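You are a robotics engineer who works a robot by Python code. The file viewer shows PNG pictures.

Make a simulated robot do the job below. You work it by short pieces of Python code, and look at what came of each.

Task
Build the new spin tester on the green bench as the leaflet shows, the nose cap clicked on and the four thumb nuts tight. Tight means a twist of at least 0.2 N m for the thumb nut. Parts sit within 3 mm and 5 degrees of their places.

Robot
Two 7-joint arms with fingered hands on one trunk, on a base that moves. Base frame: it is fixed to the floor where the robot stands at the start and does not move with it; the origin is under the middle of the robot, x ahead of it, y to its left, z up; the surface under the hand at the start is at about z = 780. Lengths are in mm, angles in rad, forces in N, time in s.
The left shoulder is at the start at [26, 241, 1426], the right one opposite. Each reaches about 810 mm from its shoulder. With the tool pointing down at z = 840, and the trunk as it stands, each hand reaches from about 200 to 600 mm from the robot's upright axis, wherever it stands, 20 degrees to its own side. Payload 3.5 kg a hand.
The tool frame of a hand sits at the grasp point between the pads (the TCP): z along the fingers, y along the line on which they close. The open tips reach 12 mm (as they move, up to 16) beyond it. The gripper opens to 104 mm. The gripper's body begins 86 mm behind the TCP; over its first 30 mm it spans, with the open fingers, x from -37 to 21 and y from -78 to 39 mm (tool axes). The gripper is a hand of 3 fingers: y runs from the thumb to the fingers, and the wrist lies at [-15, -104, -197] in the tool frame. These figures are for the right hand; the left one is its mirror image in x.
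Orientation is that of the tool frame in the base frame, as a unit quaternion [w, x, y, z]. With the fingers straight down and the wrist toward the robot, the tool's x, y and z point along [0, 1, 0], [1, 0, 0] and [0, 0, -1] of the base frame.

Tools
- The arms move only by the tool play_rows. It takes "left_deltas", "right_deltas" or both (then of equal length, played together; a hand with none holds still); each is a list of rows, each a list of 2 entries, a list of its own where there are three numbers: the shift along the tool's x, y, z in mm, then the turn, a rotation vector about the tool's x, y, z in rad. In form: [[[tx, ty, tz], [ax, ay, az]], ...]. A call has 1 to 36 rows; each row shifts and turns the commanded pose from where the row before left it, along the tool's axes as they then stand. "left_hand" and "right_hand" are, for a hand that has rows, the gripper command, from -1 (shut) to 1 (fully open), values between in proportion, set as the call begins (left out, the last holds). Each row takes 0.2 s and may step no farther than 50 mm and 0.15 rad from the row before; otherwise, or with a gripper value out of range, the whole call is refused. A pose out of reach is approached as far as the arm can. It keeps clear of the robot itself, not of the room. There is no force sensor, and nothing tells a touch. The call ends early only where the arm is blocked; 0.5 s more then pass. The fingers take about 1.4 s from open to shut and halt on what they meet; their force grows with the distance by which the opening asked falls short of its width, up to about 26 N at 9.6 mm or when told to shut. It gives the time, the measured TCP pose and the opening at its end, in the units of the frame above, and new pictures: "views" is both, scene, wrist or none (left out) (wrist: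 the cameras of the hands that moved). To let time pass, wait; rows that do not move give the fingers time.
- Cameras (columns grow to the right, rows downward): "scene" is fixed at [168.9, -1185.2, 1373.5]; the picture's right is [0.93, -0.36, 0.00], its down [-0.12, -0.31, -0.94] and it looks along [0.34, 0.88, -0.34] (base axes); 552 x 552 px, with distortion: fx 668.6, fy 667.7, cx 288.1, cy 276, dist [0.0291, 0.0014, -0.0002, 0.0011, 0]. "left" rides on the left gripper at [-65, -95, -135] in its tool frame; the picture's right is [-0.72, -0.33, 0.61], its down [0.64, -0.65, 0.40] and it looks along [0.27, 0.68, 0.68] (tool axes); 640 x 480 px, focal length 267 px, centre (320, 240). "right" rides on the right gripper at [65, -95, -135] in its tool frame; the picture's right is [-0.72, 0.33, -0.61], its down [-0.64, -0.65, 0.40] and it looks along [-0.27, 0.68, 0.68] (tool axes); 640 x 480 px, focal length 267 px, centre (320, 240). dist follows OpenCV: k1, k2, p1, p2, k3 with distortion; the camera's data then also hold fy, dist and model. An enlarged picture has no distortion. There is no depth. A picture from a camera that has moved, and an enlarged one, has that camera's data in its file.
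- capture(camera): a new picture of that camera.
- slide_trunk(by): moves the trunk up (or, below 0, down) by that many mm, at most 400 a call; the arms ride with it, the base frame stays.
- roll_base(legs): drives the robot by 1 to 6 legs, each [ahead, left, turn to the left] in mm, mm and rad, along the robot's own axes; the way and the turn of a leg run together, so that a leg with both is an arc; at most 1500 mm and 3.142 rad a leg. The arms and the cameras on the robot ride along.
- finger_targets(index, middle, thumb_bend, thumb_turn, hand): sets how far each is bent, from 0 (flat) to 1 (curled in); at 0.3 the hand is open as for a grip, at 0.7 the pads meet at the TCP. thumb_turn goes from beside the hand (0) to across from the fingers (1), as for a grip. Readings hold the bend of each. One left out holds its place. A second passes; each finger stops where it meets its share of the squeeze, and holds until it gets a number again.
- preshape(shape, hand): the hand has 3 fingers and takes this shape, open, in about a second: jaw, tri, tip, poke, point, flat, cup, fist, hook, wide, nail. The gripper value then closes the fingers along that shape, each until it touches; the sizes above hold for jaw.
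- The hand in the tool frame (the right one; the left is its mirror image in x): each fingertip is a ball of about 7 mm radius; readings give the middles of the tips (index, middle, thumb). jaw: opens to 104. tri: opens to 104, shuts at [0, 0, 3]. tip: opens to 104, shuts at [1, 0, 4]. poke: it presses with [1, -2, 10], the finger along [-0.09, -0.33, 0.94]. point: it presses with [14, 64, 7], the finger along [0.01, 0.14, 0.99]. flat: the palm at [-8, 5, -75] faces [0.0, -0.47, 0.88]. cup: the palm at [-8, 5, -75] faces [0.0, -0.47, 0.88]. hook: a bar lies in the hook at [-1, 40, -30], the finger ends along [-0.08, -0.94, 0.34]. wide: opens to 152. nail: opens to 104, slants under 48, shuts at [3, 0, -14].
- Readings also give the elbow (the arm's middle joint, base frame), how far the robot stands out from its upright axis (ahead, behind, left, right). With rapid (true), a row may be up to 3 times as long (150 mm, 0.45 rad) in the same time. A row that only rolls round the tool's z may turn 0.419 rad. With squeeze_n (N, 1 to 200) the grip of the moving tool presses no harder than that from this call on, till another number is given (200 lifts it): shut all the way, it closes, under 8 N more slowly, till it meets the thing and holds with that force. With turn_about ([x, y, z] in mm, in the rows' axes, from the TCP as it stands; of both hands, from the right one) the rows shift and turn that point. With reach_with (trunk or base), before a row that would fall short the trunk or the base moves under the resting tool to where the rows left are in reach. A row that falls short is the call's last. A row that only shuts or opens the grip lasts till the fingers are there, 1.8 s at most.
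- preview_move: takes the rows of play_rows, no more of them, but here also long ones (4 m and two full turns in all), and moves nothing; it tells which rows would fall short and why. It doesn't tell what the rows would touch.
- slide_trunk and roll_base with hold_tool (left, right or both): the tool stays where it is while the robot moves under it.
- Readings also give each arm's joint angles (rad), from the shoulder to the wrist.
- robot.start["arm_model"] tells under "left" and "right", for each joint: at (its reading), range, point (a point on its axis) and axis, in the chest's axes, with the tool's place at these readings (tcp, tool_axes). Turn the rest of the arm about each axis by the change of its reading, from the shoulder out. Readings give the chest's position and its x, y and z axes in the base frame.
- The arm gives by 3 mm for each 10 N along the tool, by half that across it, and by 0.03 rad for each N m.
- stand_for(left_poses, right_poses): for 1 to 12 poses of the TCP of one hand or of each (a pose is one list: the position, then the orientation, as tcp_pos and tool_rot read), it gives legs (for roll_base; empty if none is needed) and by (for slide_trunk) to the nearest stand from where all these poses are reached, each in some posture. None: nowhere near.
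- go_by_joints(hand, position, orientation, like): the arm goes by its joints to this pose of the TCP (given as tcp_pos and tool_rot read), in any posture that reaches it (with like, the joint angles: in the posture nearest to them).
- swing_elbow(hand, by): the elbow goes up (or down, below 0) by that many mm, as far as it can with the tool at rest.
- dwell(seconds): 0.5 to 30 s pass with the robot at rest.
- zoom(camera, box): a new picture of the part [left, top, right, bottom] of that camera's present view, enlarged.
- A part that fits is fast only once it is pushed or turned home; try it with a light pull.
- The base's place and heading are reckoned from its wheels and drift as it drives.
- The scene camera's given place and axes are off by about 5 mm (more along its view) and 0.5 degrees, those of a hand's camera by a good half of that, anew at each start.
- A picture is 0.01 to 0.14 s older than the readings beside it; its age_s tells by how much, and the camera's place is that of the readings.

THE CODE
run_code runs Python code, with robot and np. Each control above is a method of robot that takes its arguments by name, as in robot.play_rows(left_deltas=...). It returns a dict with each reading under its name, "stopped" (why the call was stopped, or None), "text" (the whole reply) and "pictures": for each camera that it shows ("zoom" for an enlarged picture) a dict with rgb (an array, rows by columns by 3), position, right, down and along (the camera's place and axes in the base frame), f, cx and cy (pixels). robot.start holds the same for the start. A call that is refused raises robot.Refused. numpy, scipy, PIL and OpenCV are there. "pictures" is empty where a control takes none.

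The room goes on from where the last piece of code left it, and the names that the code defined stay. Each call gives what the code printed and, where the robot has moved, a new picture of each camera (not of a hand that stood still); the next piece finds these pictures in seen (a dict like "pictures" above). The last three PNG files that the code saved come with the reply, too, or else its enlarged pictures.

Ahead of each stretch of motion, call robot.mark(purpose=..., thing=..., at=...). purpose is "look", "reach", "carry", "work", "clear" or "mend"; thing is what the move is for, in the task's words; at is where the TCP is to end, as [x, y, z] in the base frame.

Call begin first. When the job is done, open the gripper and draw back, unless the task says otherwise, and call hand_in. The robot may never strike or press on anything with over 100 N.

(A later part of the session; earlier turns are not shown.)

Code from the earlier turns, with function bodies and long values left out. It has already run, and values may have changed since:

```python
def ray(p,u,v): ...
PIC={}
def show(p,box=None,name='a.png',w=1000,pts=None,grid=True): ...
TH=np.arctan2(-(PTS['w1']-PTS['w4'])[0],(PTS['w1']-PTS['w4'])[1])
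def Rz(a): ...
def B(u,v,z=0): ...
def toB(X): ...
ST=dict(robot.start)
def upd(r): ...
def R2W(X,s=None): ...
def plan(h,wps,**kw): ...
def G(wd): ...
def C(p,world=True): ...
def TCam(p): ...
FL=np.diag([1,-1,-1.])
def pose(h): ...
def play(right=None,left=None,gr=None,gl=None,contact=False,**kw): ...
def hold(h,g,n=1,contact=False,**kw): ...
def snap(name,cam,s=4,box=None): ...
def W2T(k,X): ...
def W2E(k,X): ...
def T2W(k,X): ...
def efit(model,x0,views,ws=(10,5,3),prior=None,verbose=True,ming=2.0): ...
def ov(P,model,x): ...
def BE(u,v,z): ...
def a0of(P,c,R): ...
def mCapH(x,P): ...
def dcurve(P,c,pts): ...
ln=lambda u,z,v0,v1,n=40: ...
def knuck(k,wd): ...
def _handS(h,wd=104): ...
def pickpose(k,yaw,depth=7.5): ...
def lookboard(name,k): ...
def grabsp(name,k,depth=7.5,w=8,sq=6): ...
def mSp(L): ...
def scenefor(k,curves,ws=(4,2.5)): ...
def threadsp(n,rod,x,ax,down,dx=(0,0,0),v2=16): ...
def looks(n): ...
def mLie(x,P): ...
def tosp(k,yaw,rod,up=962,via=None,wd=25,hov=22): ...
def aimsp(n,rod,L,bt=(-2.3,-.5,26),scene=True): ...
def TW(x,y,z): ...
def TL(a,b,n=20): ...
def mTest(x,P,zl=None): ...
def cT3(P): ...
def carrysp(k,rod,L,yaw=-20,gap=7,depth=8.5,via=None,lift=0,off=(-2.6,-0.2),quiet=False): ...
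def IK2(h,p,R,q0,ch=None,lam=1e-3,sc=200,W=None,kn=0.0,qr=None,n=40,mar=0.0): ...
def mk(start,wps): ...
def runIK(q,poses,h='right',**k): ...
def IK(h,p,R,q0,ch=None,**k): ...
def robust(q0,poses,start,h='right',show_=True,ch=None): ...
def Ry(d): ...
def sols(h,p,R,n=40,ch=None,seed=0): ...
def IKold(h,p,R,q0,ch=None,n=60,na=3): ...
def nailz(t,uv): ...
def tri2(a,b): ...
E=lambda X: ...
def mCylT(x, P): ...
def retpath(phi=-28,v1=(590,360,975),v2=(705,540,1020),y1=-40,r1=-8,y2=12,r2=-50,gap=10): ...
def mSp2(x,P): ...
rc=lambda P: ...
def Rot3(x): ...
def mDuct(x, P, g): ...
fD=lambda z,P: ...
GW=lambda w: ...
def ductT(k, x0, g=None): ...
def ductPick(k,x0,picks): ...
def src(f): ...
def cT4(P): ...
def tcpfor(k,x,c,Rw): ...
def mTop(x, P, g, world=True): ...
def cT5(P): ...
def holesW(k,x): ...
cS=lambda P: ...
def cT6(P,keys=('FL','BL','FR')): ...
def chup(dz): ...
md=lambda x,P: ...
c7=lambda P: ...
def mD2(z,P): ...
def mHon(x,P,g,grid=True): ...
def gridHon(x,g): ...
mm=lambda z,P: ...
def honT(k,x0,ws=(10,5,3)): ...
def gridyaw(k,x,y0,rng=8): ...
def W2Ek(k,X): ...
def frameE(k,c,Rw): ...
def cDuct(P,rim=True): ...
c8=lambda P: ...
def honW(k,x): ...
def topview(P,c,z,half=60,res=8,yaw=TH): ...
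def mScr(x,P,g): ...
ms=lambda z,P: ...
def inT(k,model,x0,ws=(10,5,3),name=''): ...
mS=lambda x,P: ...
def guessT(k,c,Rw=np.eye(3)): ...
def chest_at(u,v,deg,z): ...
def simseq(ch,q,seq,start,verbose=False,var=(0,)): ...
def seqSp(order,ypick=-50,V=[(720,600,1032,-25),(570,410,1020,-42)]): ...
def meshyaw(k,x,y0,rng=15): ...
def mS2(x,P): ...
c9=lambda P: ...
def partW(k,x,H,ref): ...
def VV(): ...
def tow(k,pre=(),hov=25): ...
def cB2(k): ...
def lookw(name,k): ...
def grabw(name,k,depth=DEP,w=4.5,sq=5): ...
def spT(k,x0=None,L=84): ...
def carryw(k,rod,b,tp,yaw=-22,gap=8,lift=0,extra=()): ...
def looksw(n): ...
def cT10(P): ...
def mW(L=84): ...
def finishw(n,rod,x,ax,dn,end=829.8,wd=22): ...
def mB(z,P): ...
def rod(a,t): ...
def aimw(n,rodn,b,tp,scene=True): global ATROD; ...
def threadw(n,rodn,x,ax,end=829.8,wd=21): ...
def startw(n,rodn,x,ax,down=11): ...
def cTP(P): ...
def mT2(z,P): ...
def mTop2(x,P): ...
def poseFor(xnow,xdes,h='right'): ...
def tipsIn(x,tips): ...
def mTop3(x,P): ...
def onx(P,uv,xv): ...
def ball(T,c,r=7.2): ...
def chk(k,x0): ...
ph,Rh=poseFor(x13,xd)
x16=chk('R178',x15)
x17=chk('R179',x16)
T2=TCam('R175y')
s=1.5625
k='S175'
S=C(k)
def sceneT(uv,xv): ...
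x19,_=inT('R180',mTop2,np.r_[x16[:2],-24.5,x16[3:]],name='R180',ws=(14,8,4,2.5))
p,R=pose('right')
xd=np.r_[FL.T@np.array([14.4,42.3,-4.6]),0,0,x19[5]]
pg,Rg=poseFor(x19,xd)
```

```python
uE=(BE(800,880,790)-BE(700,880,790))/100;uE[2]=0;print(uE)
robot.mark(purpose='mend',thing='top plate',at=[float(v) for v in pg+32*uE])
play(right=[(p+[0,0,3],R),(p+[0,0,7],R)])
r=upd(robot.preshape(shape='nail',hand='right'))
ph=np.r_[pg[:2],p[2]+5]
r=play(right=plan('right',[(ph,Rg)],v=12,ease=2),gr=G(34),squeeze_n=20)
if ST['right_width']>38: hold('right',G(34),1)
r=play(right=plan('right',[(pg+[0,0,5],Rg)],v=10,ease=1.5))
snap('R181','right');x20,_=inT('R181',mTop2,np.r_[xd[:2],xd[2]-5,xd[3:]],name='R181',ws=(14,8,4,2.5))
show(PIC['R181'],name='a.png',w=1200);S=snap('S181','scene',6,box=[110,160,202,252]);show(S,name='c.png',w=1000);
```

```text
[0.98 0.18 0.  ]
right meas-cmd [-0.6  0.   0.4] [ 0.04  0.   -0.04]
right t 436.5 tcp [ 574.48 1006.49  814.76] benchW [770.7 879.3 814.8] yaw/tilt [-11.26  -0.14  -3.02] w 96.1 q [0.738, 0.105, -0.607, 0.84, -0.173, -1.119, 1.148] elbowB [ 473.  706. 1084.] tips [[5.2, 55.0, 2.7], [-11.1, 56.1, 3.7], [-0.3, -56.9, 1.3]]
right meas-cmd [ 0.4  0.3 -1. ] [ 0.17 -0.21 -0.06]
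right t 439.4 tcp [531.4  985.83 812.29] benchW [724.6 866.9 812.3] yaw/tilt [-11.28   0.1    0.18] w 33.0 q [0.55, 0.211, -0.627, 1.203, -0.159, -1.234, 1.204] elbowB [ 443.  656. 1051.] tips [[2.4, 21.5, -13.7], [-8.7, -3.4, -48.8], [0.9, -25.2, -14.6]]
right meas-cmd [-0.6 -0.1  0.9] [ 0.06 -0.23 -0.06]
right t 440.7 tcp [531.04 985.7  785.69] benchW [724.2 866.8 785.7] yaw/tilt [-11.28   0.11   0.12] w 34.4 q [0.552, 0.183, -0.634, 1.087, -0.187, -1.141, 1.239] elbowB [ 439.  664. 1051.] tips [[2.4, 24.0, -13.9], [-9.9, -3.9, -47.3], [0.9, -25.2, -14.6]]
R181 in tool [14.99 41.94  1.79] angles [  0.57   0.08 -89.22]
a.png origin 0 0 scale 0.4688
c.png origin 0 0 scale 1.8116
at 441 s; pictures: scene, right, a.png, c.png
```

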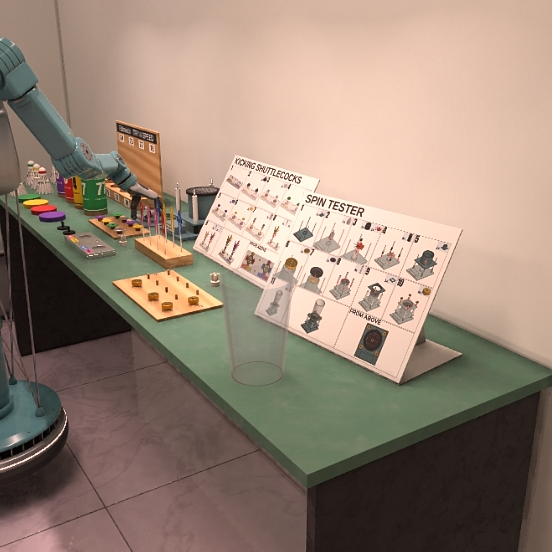

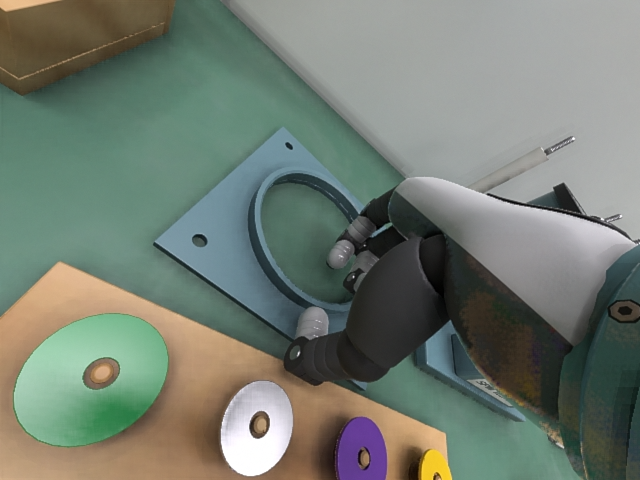

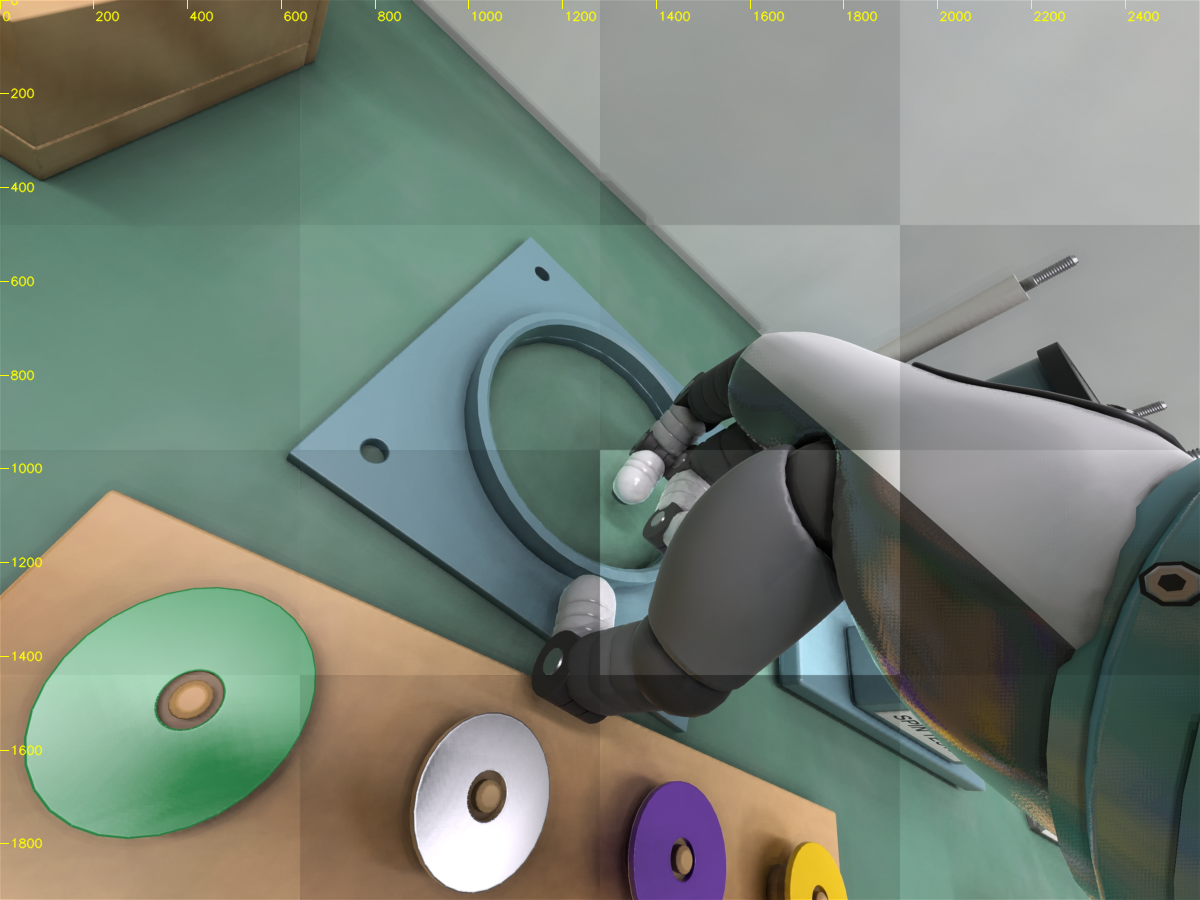

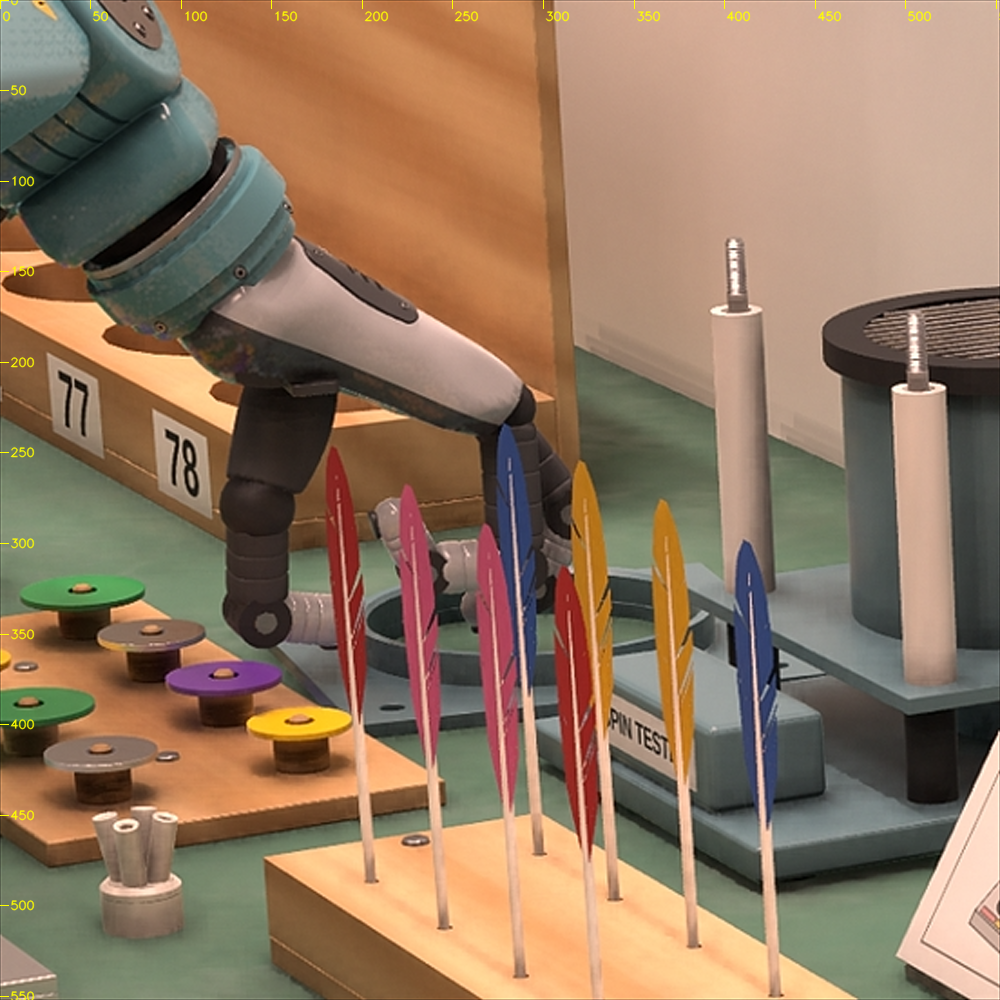

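```python
p,R=pose('right')
p1=p+[0,0,-6.7];p2=p1+33*uE
r=play(right=plan('right',[(p1,R,4),(p2,R,6)],rnd=1.5,ease=1.5))
xg=x20.copy();xg[:3]=FL.T@np.array([14.2,38,-4.8])
snap('R182','right');x21,m21=inT('R182',mTop2,xg,name='R182',ws=(20,12,6,3))
show(PIC['R182'],name='a.png',w=1200,pts=ov(TCam('R182'),m21,x21));S=snap('S182','scene',6,box=[110,160,202,252]);show(S,name='c.png',w=1000);
print({k:toB(v).round(1).tolist() for k,v in holesW('R182',x21).items()})
```

```text
right meas-cmd [0.2 0.  0.3] [ 0.05 -0.14 -0.  ]
right t 442.9 tcp [563.54 991.76 779.08] benchW [757.2 866.8 779.1] yaw/tilt [-11.28   0.05   0.14] w 34.0 q [0.663, 0.14, -0.62, 0.848, -0.171, -1.011, 1.216] elbowB [ 462.  687. 1070.] tips [[2.4, 24.0, -13.9], [-9.9, -3.9, -47.3], [2.2, -25.7, -15.4]]
R182 in tool [14.8  37.78 -3.76] angles [ -0.28  -0.1  -88.5 ]
a.png origin 0 0 scale 0.4688
c.png origin 0 0 scale 1.8116
{'FL': [745.6, 942.9, 778.8], 'FR': [729.4, 824.0, 778.3], 'BL': [864.5, 926.7, 779.4], 'BR': [848.3, 807.8, 778.9]}
at 443 s; pictures: scene, right, a.png, c.png
```

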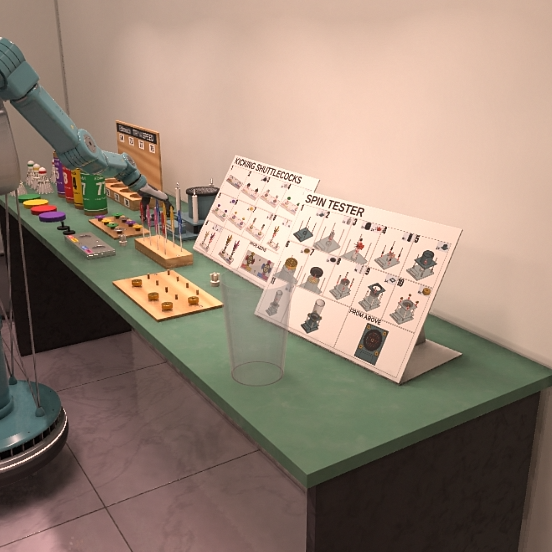

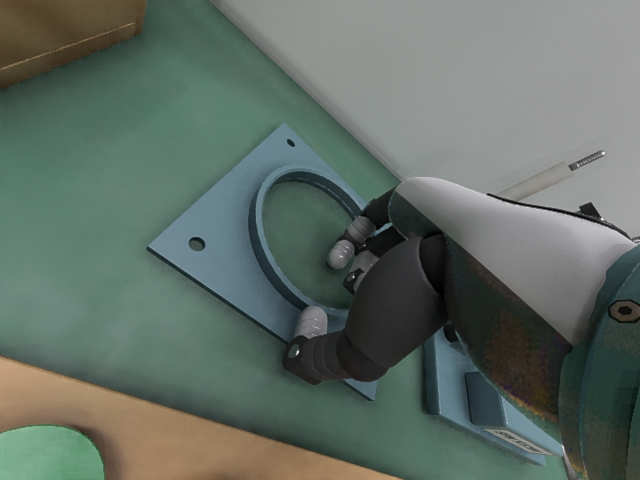

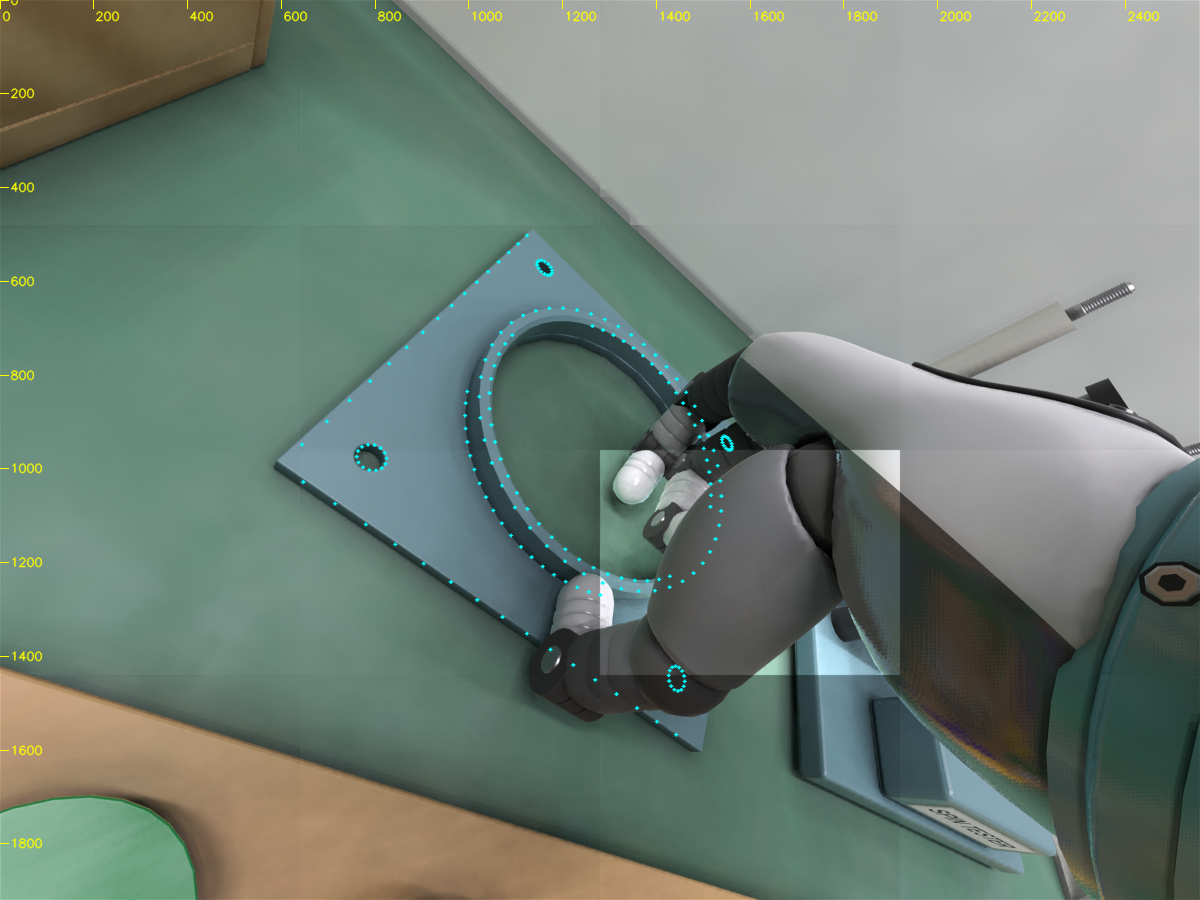

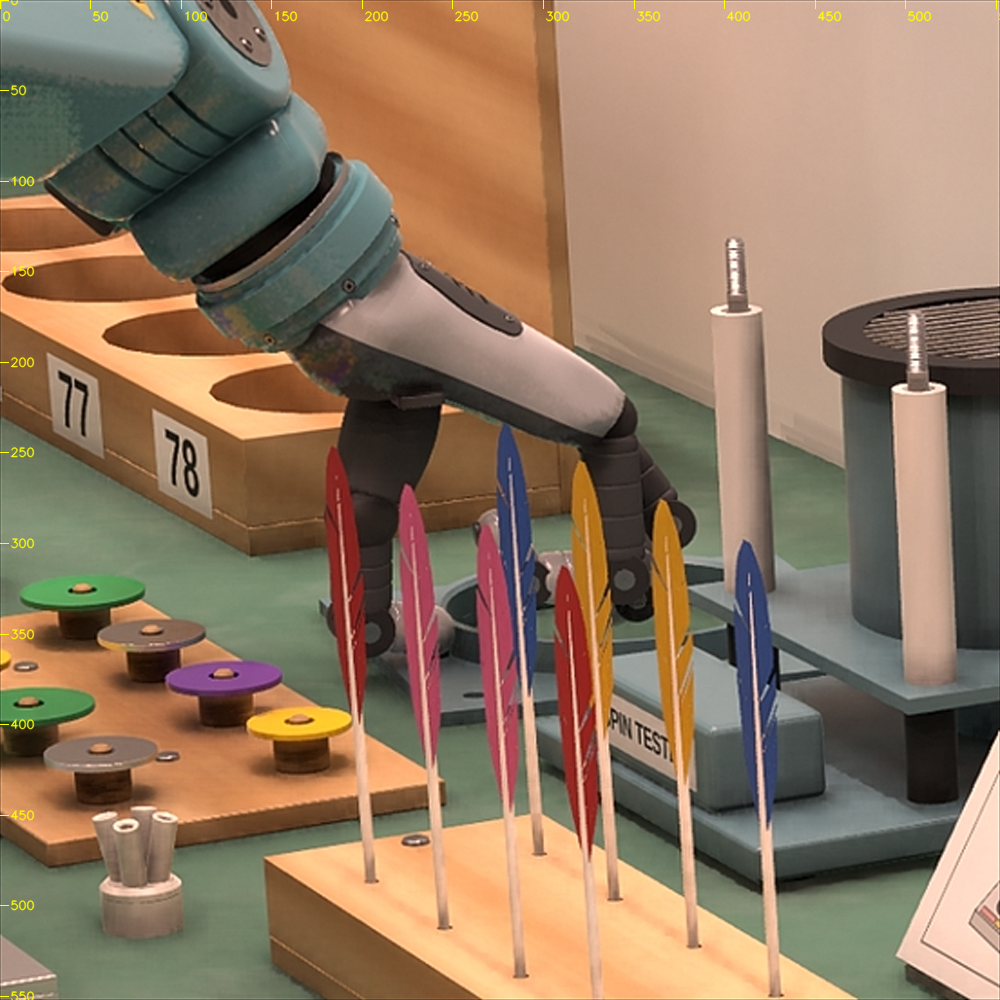

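```python
def flatfit(k,x0,z=784.2):
    """plate known to lie flat: fit in the world, return in-tool"""
    c=T2W(k,FL@x0[:3]);H=holesW(k,x0);yaw=np.arctan2(*(H['BL']-H['FL']+H['BR']-H['FR'])[[1,0]])
    zz=efit(lambda a,P:mTop2(np.r_[a[:2],z,0,0,a[2]],P),np.r_[c[:2],yaw],[C(k)],ws=(10,5,3),verbose=False)
    x=guessT(k,np.r_[zz[:2],z],Rz(zz[2]));print('flat',toB(np.r_[zz[:2],z]).round(1),np.degrees(zz[2]-TH).round(2),'in tool',(FL@x[:3]).round(2),np.degrees(x[3:]).round(2));return x
xf=flatfit('R182',x21)
xm=(xf+x21)/2;xm[3:5]=np.radians([0.1,0])
xd=np.r_[FL.T@np.array([2.3,62.4,-4.6]),0,0,np.radians(-90)]
pg,Rg=poseFor(xm,xd);p,R=pose('right');pg[2]=p[2];print(toB(R2W(pg)))
robot.mark(purpose='mend',thing='top plate',at=[float(v) for v in pg-[0,0,5.5]])
r=play(right=plan('right',[(pg,Rg,8),(pg-[0,0,3.5],Rg,3)],rnd=1,ease=1.5))
xg=xd.copy();xg[2]=8.1
snap('R183','right');x22,m22=inT('R183',mTop2,xg,name='R183',ws=(14,8,4,2.5));xf=flatfit('R183',x22)
show(PIC['R183'],box=[700,500,1700,1600],name='a.png',w=1200,pts=ov(TCam('R183'),m22,x22));S=snap('S183','scene',6,box=[110,160,202,252]);show(S,name='c.png',w=1000);
```

```text
flat [795.7 875.4 784.2] -7.95 in tool [14.73 36.58 -5.11] [ -0.05   0.14 -88.67]
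[734.18 881.66 779.08]
right meas-cmd [ 0.1 -0.9  0.7] [-0.01  0.02  0.14]
right t 444.5 tcp [ 538.17 1001.81  775.82] benchW [734.1 881.4 775.8] yaw/tilt [-9.81  0.15  0.14] w 34.2 q [0.611, 0.129, -0.635, 0.934, -0.194, -1.056, 1.223] elbowB [ 448.  688. 1058.] tips [[2.4, 24.0, -13.9], [-9.9, -3.9, -47.3], [2.2, -25.7, -15.4]]
R183 in tool [ 3.   60.96 -8.48] angles [  0.16  -0.05 -90.47]
flat [795.3 875.9 784.2] -8.28 in tool [ 2.94 61.28 -8.53] [ -0.15   0.14 -90.47]
a.png origin 700 500 scale 1.0909
c.png origin 0 0 scale 1.8116
at 444 s; pictures: scene, right, a.png, c.png
```

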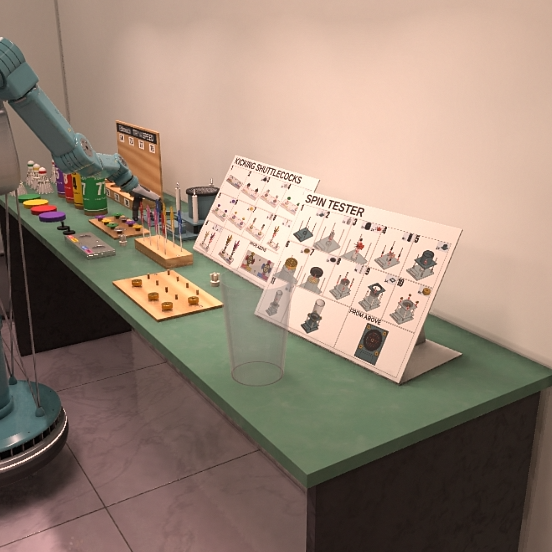

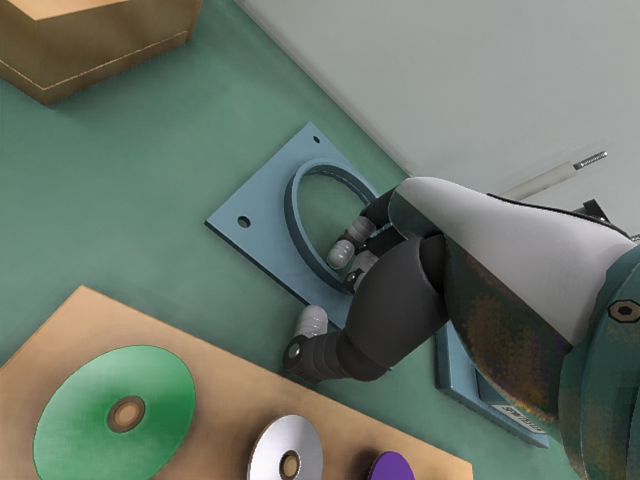

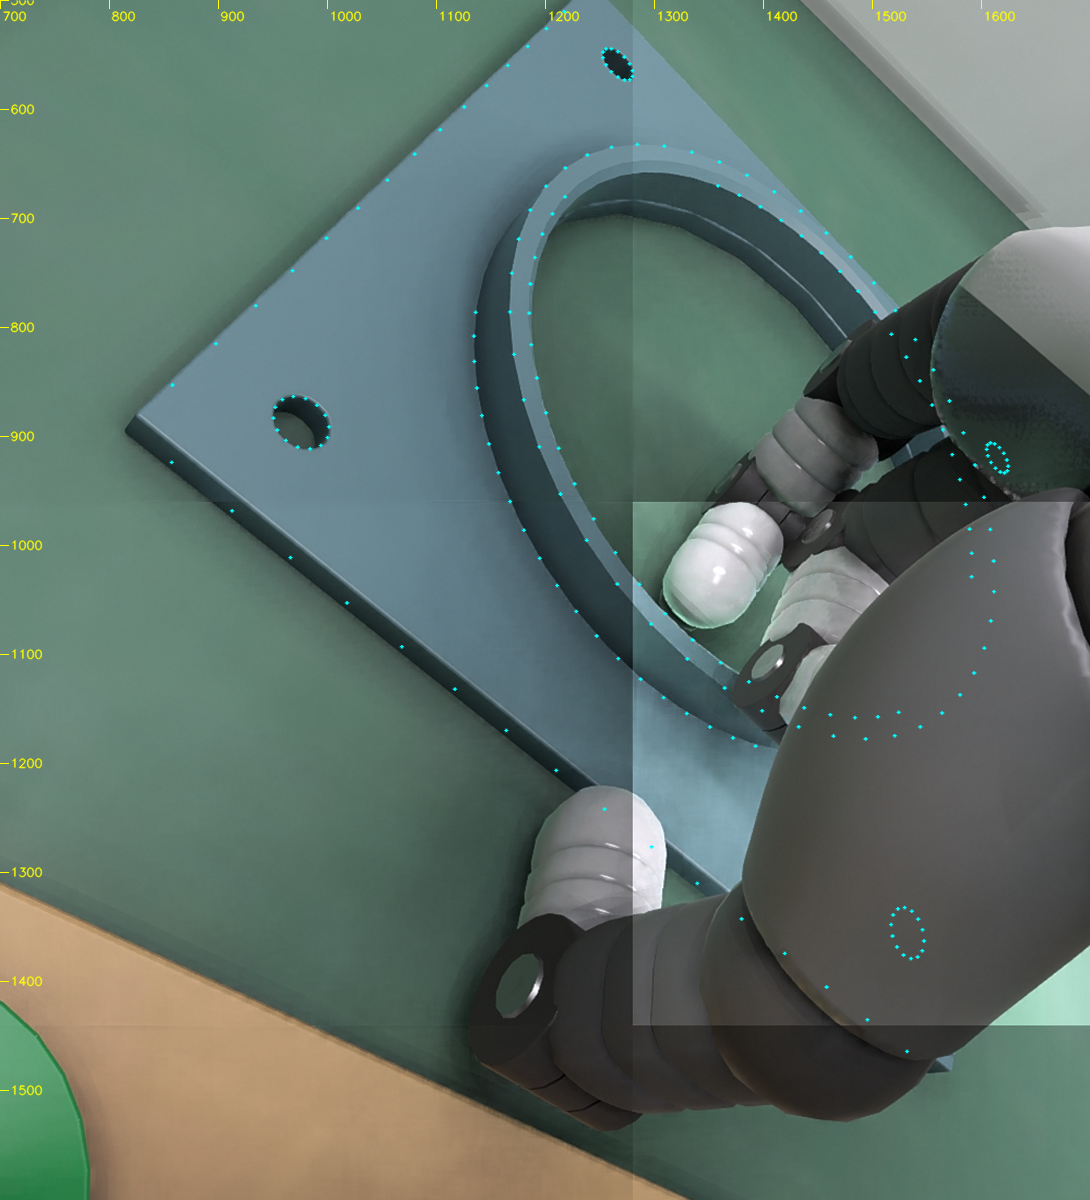

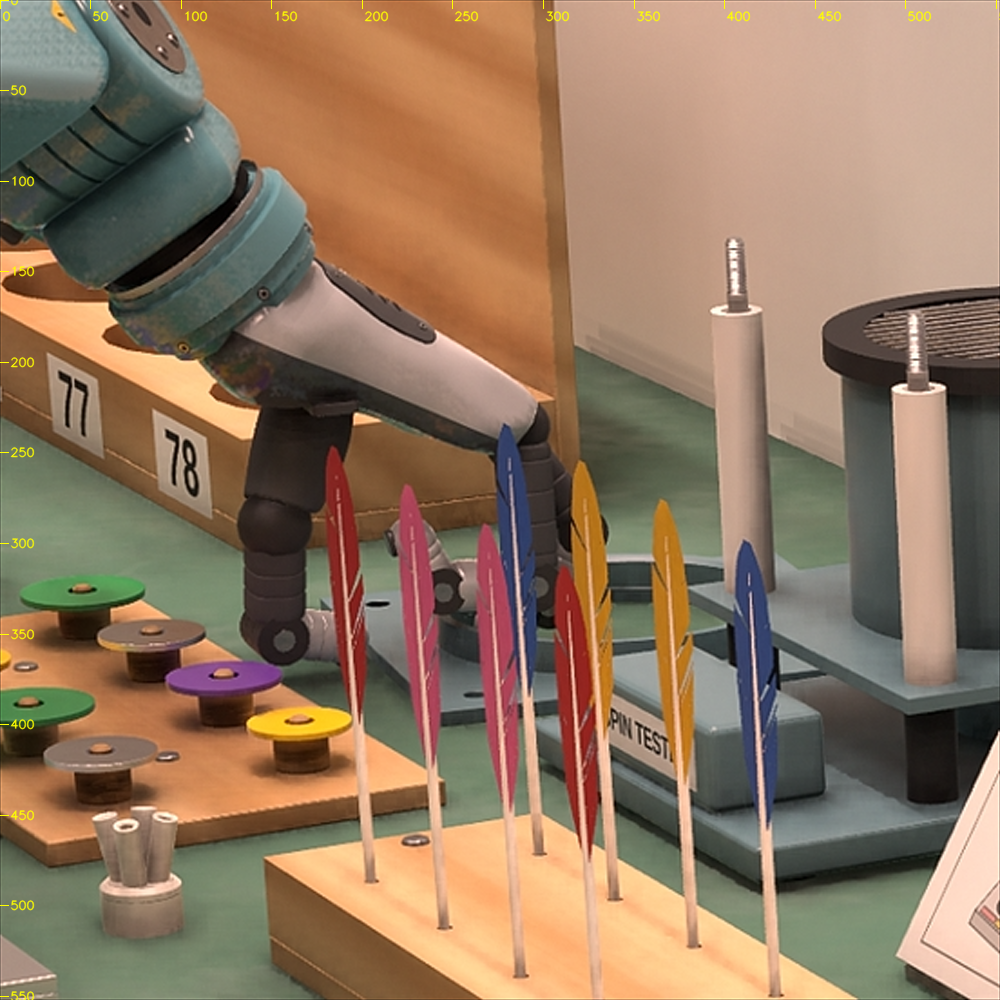

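```python
xd=np.r_[FL.T@np.array([2.4,62.3,-11.4]),0,0,np.radians(-90)]
xm=(xf+x22)/2;xm[3:5]=0
pg,Rg=poseFor(xm,xd)
r=play(right=[(pg+[0,0,1.2],Rg),(pg,Rg)],contact=True)
r=play(right=[(pg,Rg)]*4,gr=-1,squeeze_n=10,contact=True)
snap('R184','right');x23,m23=inT('R184',mTop2,xd,name='R184',ws=(14,8,4,2.5));print(tipsIn(x23,PIC['R184']['tips']).round(2),ST['right_bend'])
show(PIC['R184'],box=[700,500,1700,1600],name='a.png',w=1200,pts=ov(TCam('R184'),m23,x23));S=snap('S184','scene',6,box=[110,160,202,252]);show(S,box=[100,230,400,450],name='c.png',w=1000);
```

```text
right meas-cmd [0.4 0.2 0.5] [-0.04  0.05  0.09]
right t 445.2 tcp [ 536.92 1002.84  772.93] benchW [733.1 882.6 772.9] yaw/tilt [-10.28   0.15   0.14] w 34.1 q [0.618, 0.117, -0.637, 0.906, -0.204, -1.045, 1.241] elbowB [ 447.  691. 1057.] tips [[2.4, 24.0, -13.9], [-9.9, -3.9, -47.3], [2.2, -25.7, -15.4]]
right meas-cmd [-0.4 -0.2 -0.1] [0.02 0.01 0.17]
right t 447.2 tcp [ 536.92 1002.84  772.93] benchW [733.1 882.6 772.9] yaw/tilt [-10.28   0.15   0.14] w 19.2 q [0.616, 0.119, -0.637, 0.911, -0.204, -1.047, 1.239] elbowB [ 447.  688. 1059.] tips [[3.8, 16.2, -13.8], [-9.0, -4.0, -57.1], [2.2, -18.4, -15.7]]
R184 in tool [  1.49  61.99 -11.44] angles [  0.15  -0.04 -90.3 ]
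[[-45.81   2.07   2.24]
 [-66.05 -10.8   45.5 ]
 [-80.4    0.29   4.05]] [0.72, 0.99, 0.5, 1.0]
a.png origin 700 500 scale 1.0909
c.png origin 100 230 scale 3.3333
at 447 s; pictures: scene, right, a.png, c.png
```

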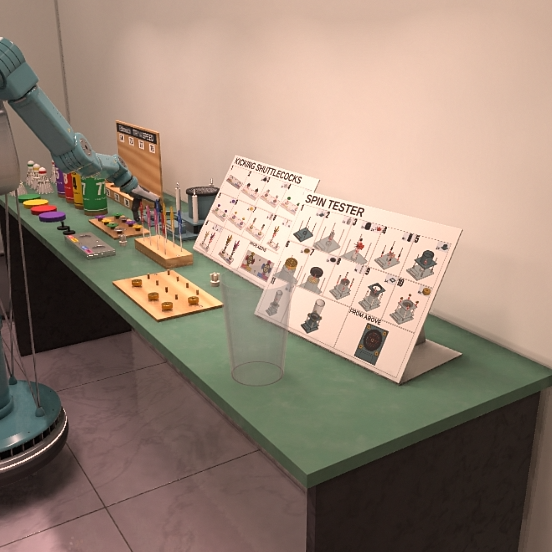

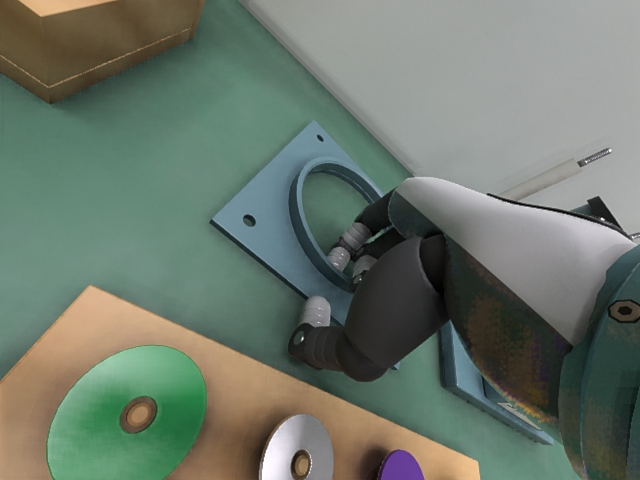

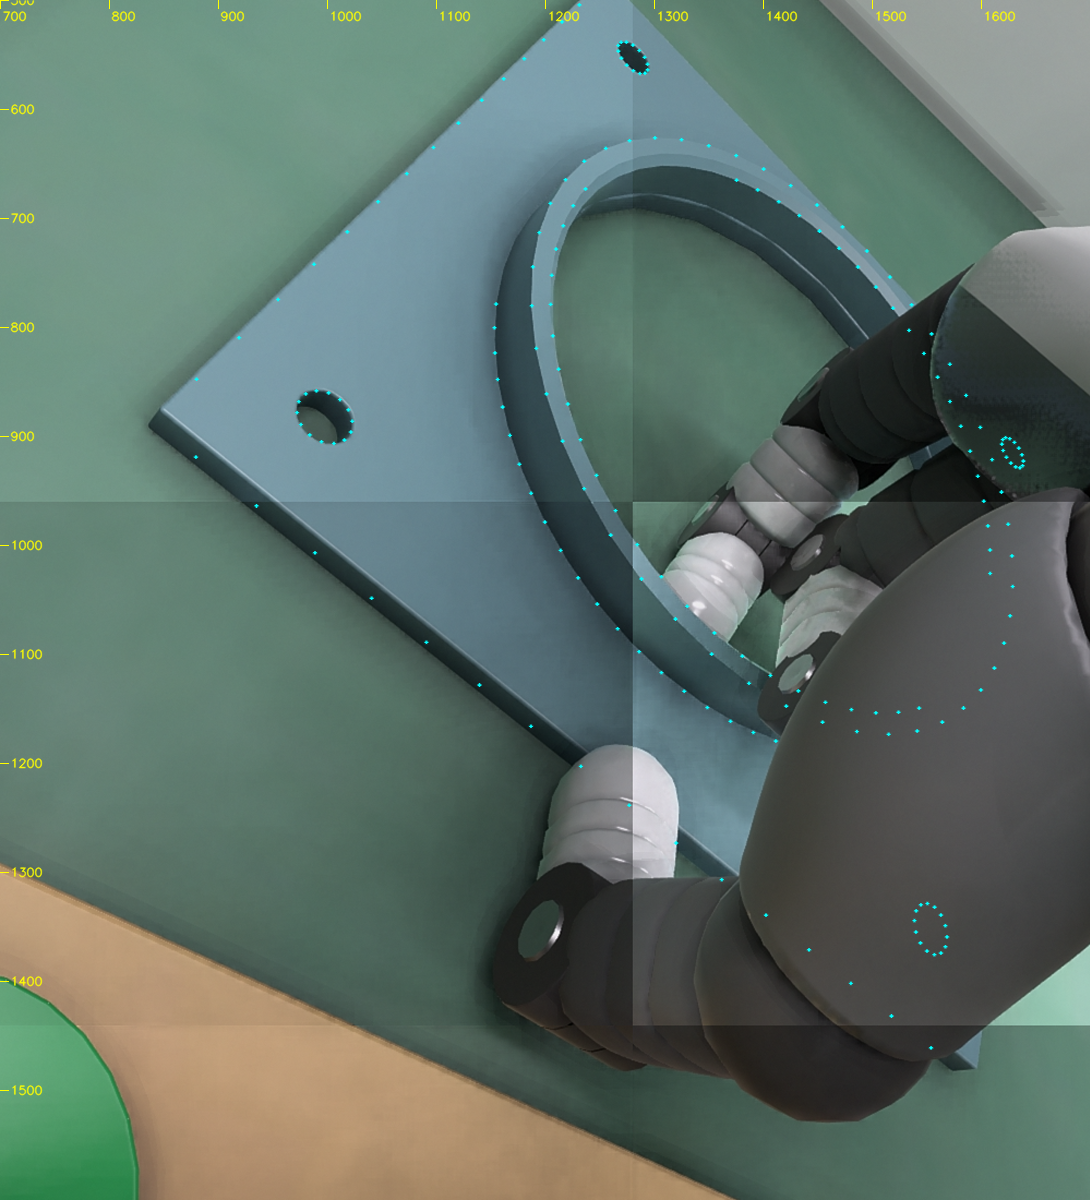

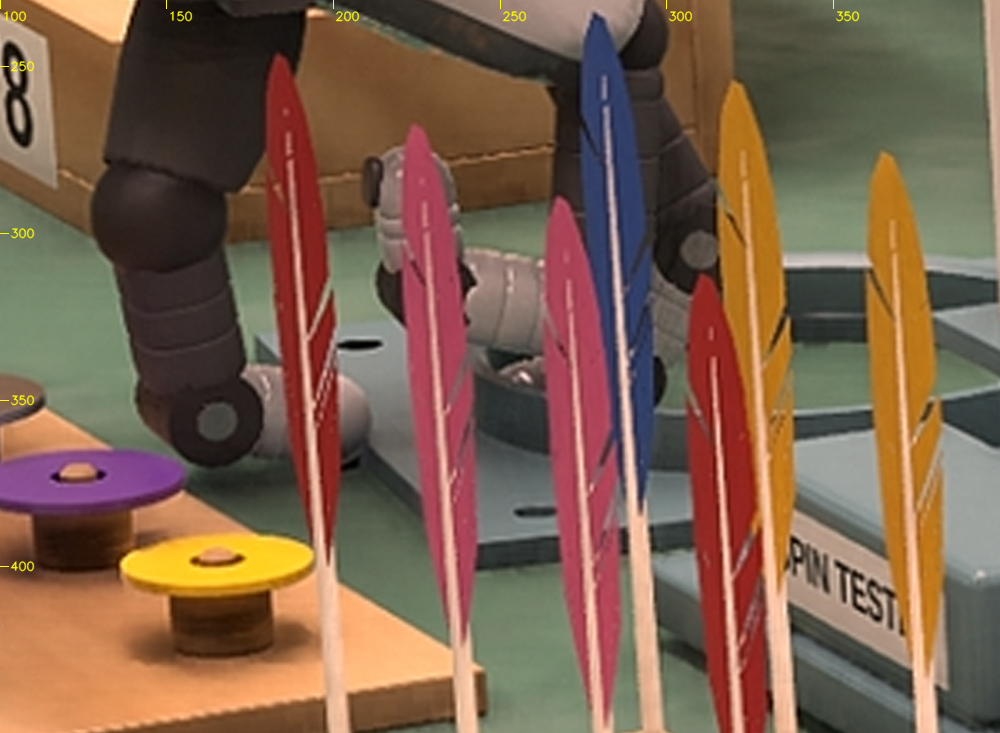

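```python
p,R=pose('right')
robot.mark(purpose='carry',thing='top plate',at=BE(778,680,905).tolist())
r=play(right=plan('right',[(p+[0,0,14],R,4)],ease=2))
snap('R185','right');S=snap('S185','scene',6,box=[110,160,202,252])
show(PIC['R185'],box=[700,500,1700,1600],name='a.png',w=1200,pts=ov(TCam('R185'),m23,x23));show(S,box=[100,200,500,500],name='c.png',w=1000);print(ST['right_bend'])
```

```text
right meas-cmd [-0.9 -0.6 -1. ] [-0.08  0.18  0.1 ]
right t 448.8 tcp [ 536.65 1002.65  786.62] benchW [732.8 882.5 786.6] yaw/tilt [-10.24   0.21   0.12] w 17.9 q [0.606, 0.136, -0.627, 0.984, -0.19, -1.1, 1.213] elbowB [ 448.  683. 1058.] tips [[1.5, 17.7, -12.7], [-8.8, -2.1, -58.4], [3.1, -18.0, -15.1]]
a.png origin 700 500 scale 1.0909
c.png origin 100 200 scale 2.5
[0.72, 1.0, 0.5, 1.0]
at 449 s; pictures: scene, right, a.png, c.png
```

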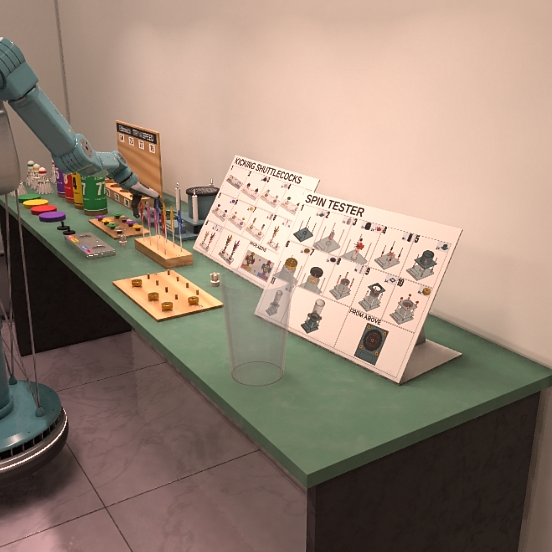

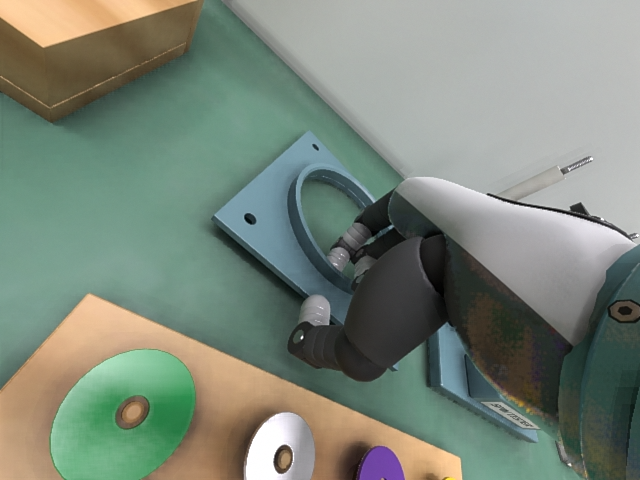

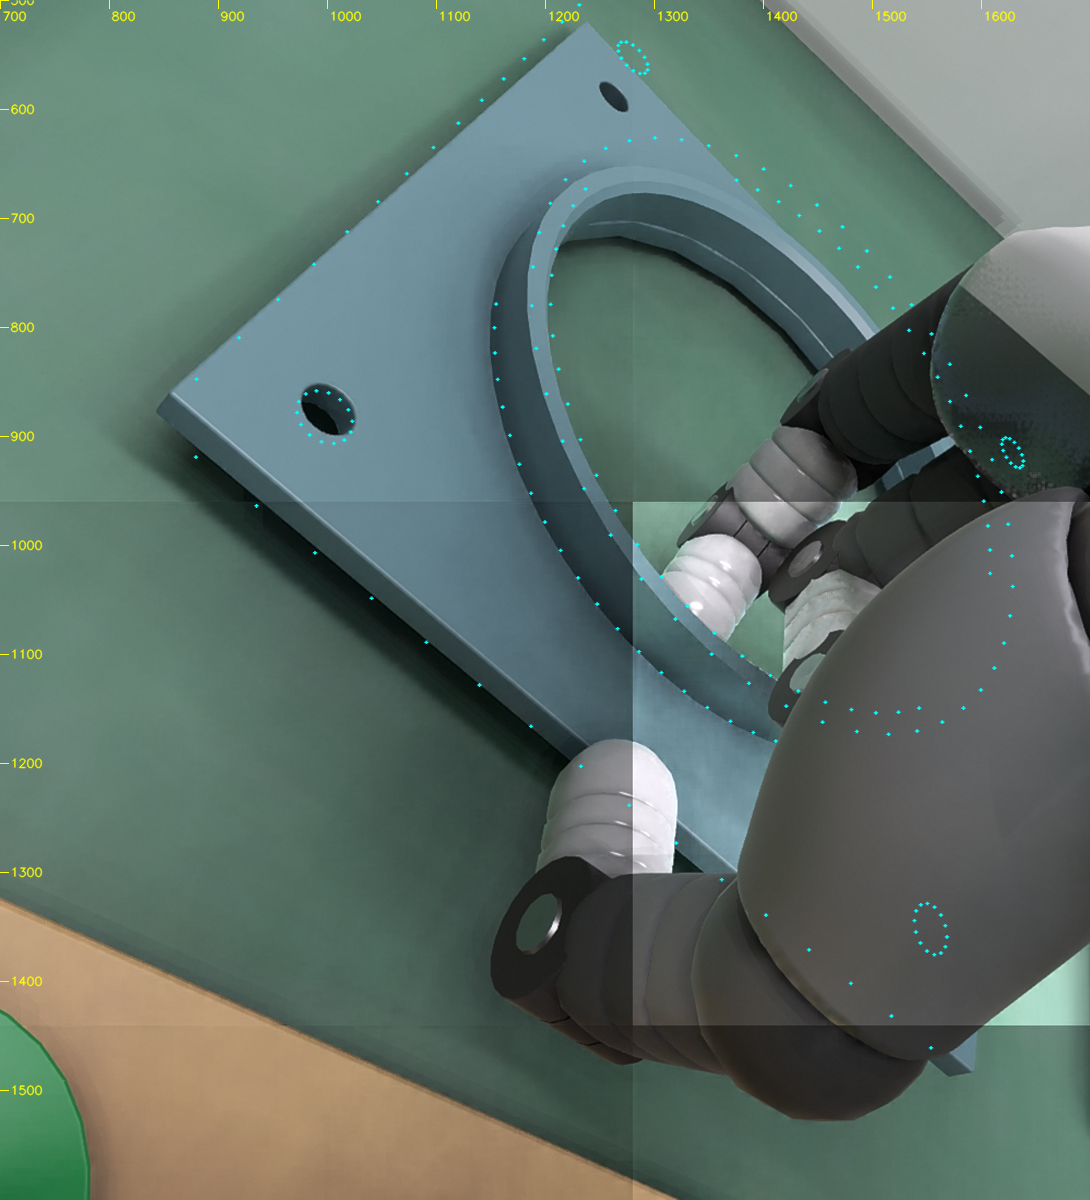

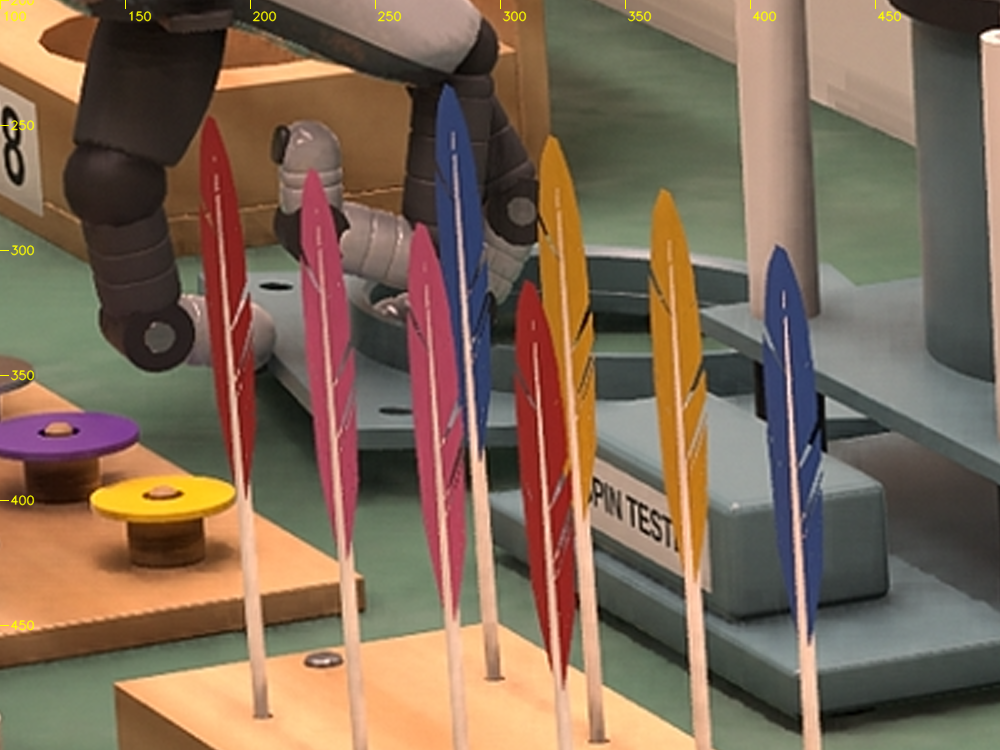

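```python
def platePts(k,x,name=''):
    R_=Rot3(x[3:6]);o={}
    for n,hh in {'FL':(-74.3,74.3),'FR':(-74.3,-74.3),'BL':(74.3,74.3),'BR':(74.3,-74.3)}.items():
        o[n]=toB(T2W(k,FL@(x[:3]+R_@np.r_[hh,-4]))).round(1).tolist()
    print(name,o)
best=[]
for ax in (3,5):
  for ay in (-1.5,1.5):
    xg=x23.copy();xg[3]=np.radians(ax);xg[4]=np.radians(ay);xg[2]-=52*np.radians(ax)
    try:
        x24,m24=inT('R185',mTop2,xg,name='R185',ws=(20,12,6,3));platePts('R185',x24)
    except Exception as e:print(e)
print(tipsIn(x24,PIC['R185']['tips']).round(2))
show(PIC['R185'],box=[700,500,1700,1600],name='a.png',w=1200,pts=ov(TCam('R185'),m24,x24));
```

```text
R185 in tool [ 0.67 59.04 -8.48] angles [  5.38  -0.33 -91.53]
 {'FL': [730.7, 960.5, 798.5], 'FR': [705.5, 814.0, 797.8], 'BL': [876.5, 935.4, 784.0], 'BR': [851.2, 789.0, 783.3]}
R185 in tool [ 0.68 59.   -8.55] angles [  5.43  -0.3  -91.53]
 {'FL': [730.7, 960.5, 798.6], 'FR': [705.4, 814.0, 797.9], 'BL': [876.4, 935.4, 784.0], 'BR': [851.2, 789.0, 783.3]}
R185 in tool [ 0.63 59.61 -8.02] angles [  5.25  -0.32 -91.67]
 {'FL': [731.5, 960.5, 797.9], 'FR': [705.9, 814.1, 797.2], 'BL': [877.2, 935.1, 783.7], 'BR': [851.6, 788.7, 783.0]}
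R185 in tool [ 0.67 59.15 -8.4 ] angles [  5.32  -0.22 -91.59]
 {'FL': [730.9, 960.5, 798.2], 'FR': [705.5, 814.1, 797.7], 'BL': [876.7, 935.3, 783.9], 'BR': [851.3, 788.9, 783.4]}
[[-41.68  -0.32   0.43]
 [-65.34 -11.1   44.14]
 [-77.48   0.29  -0.49]]
a.png origin 700 500 scale 1.0909
at 449 s; pictures: a.png
```

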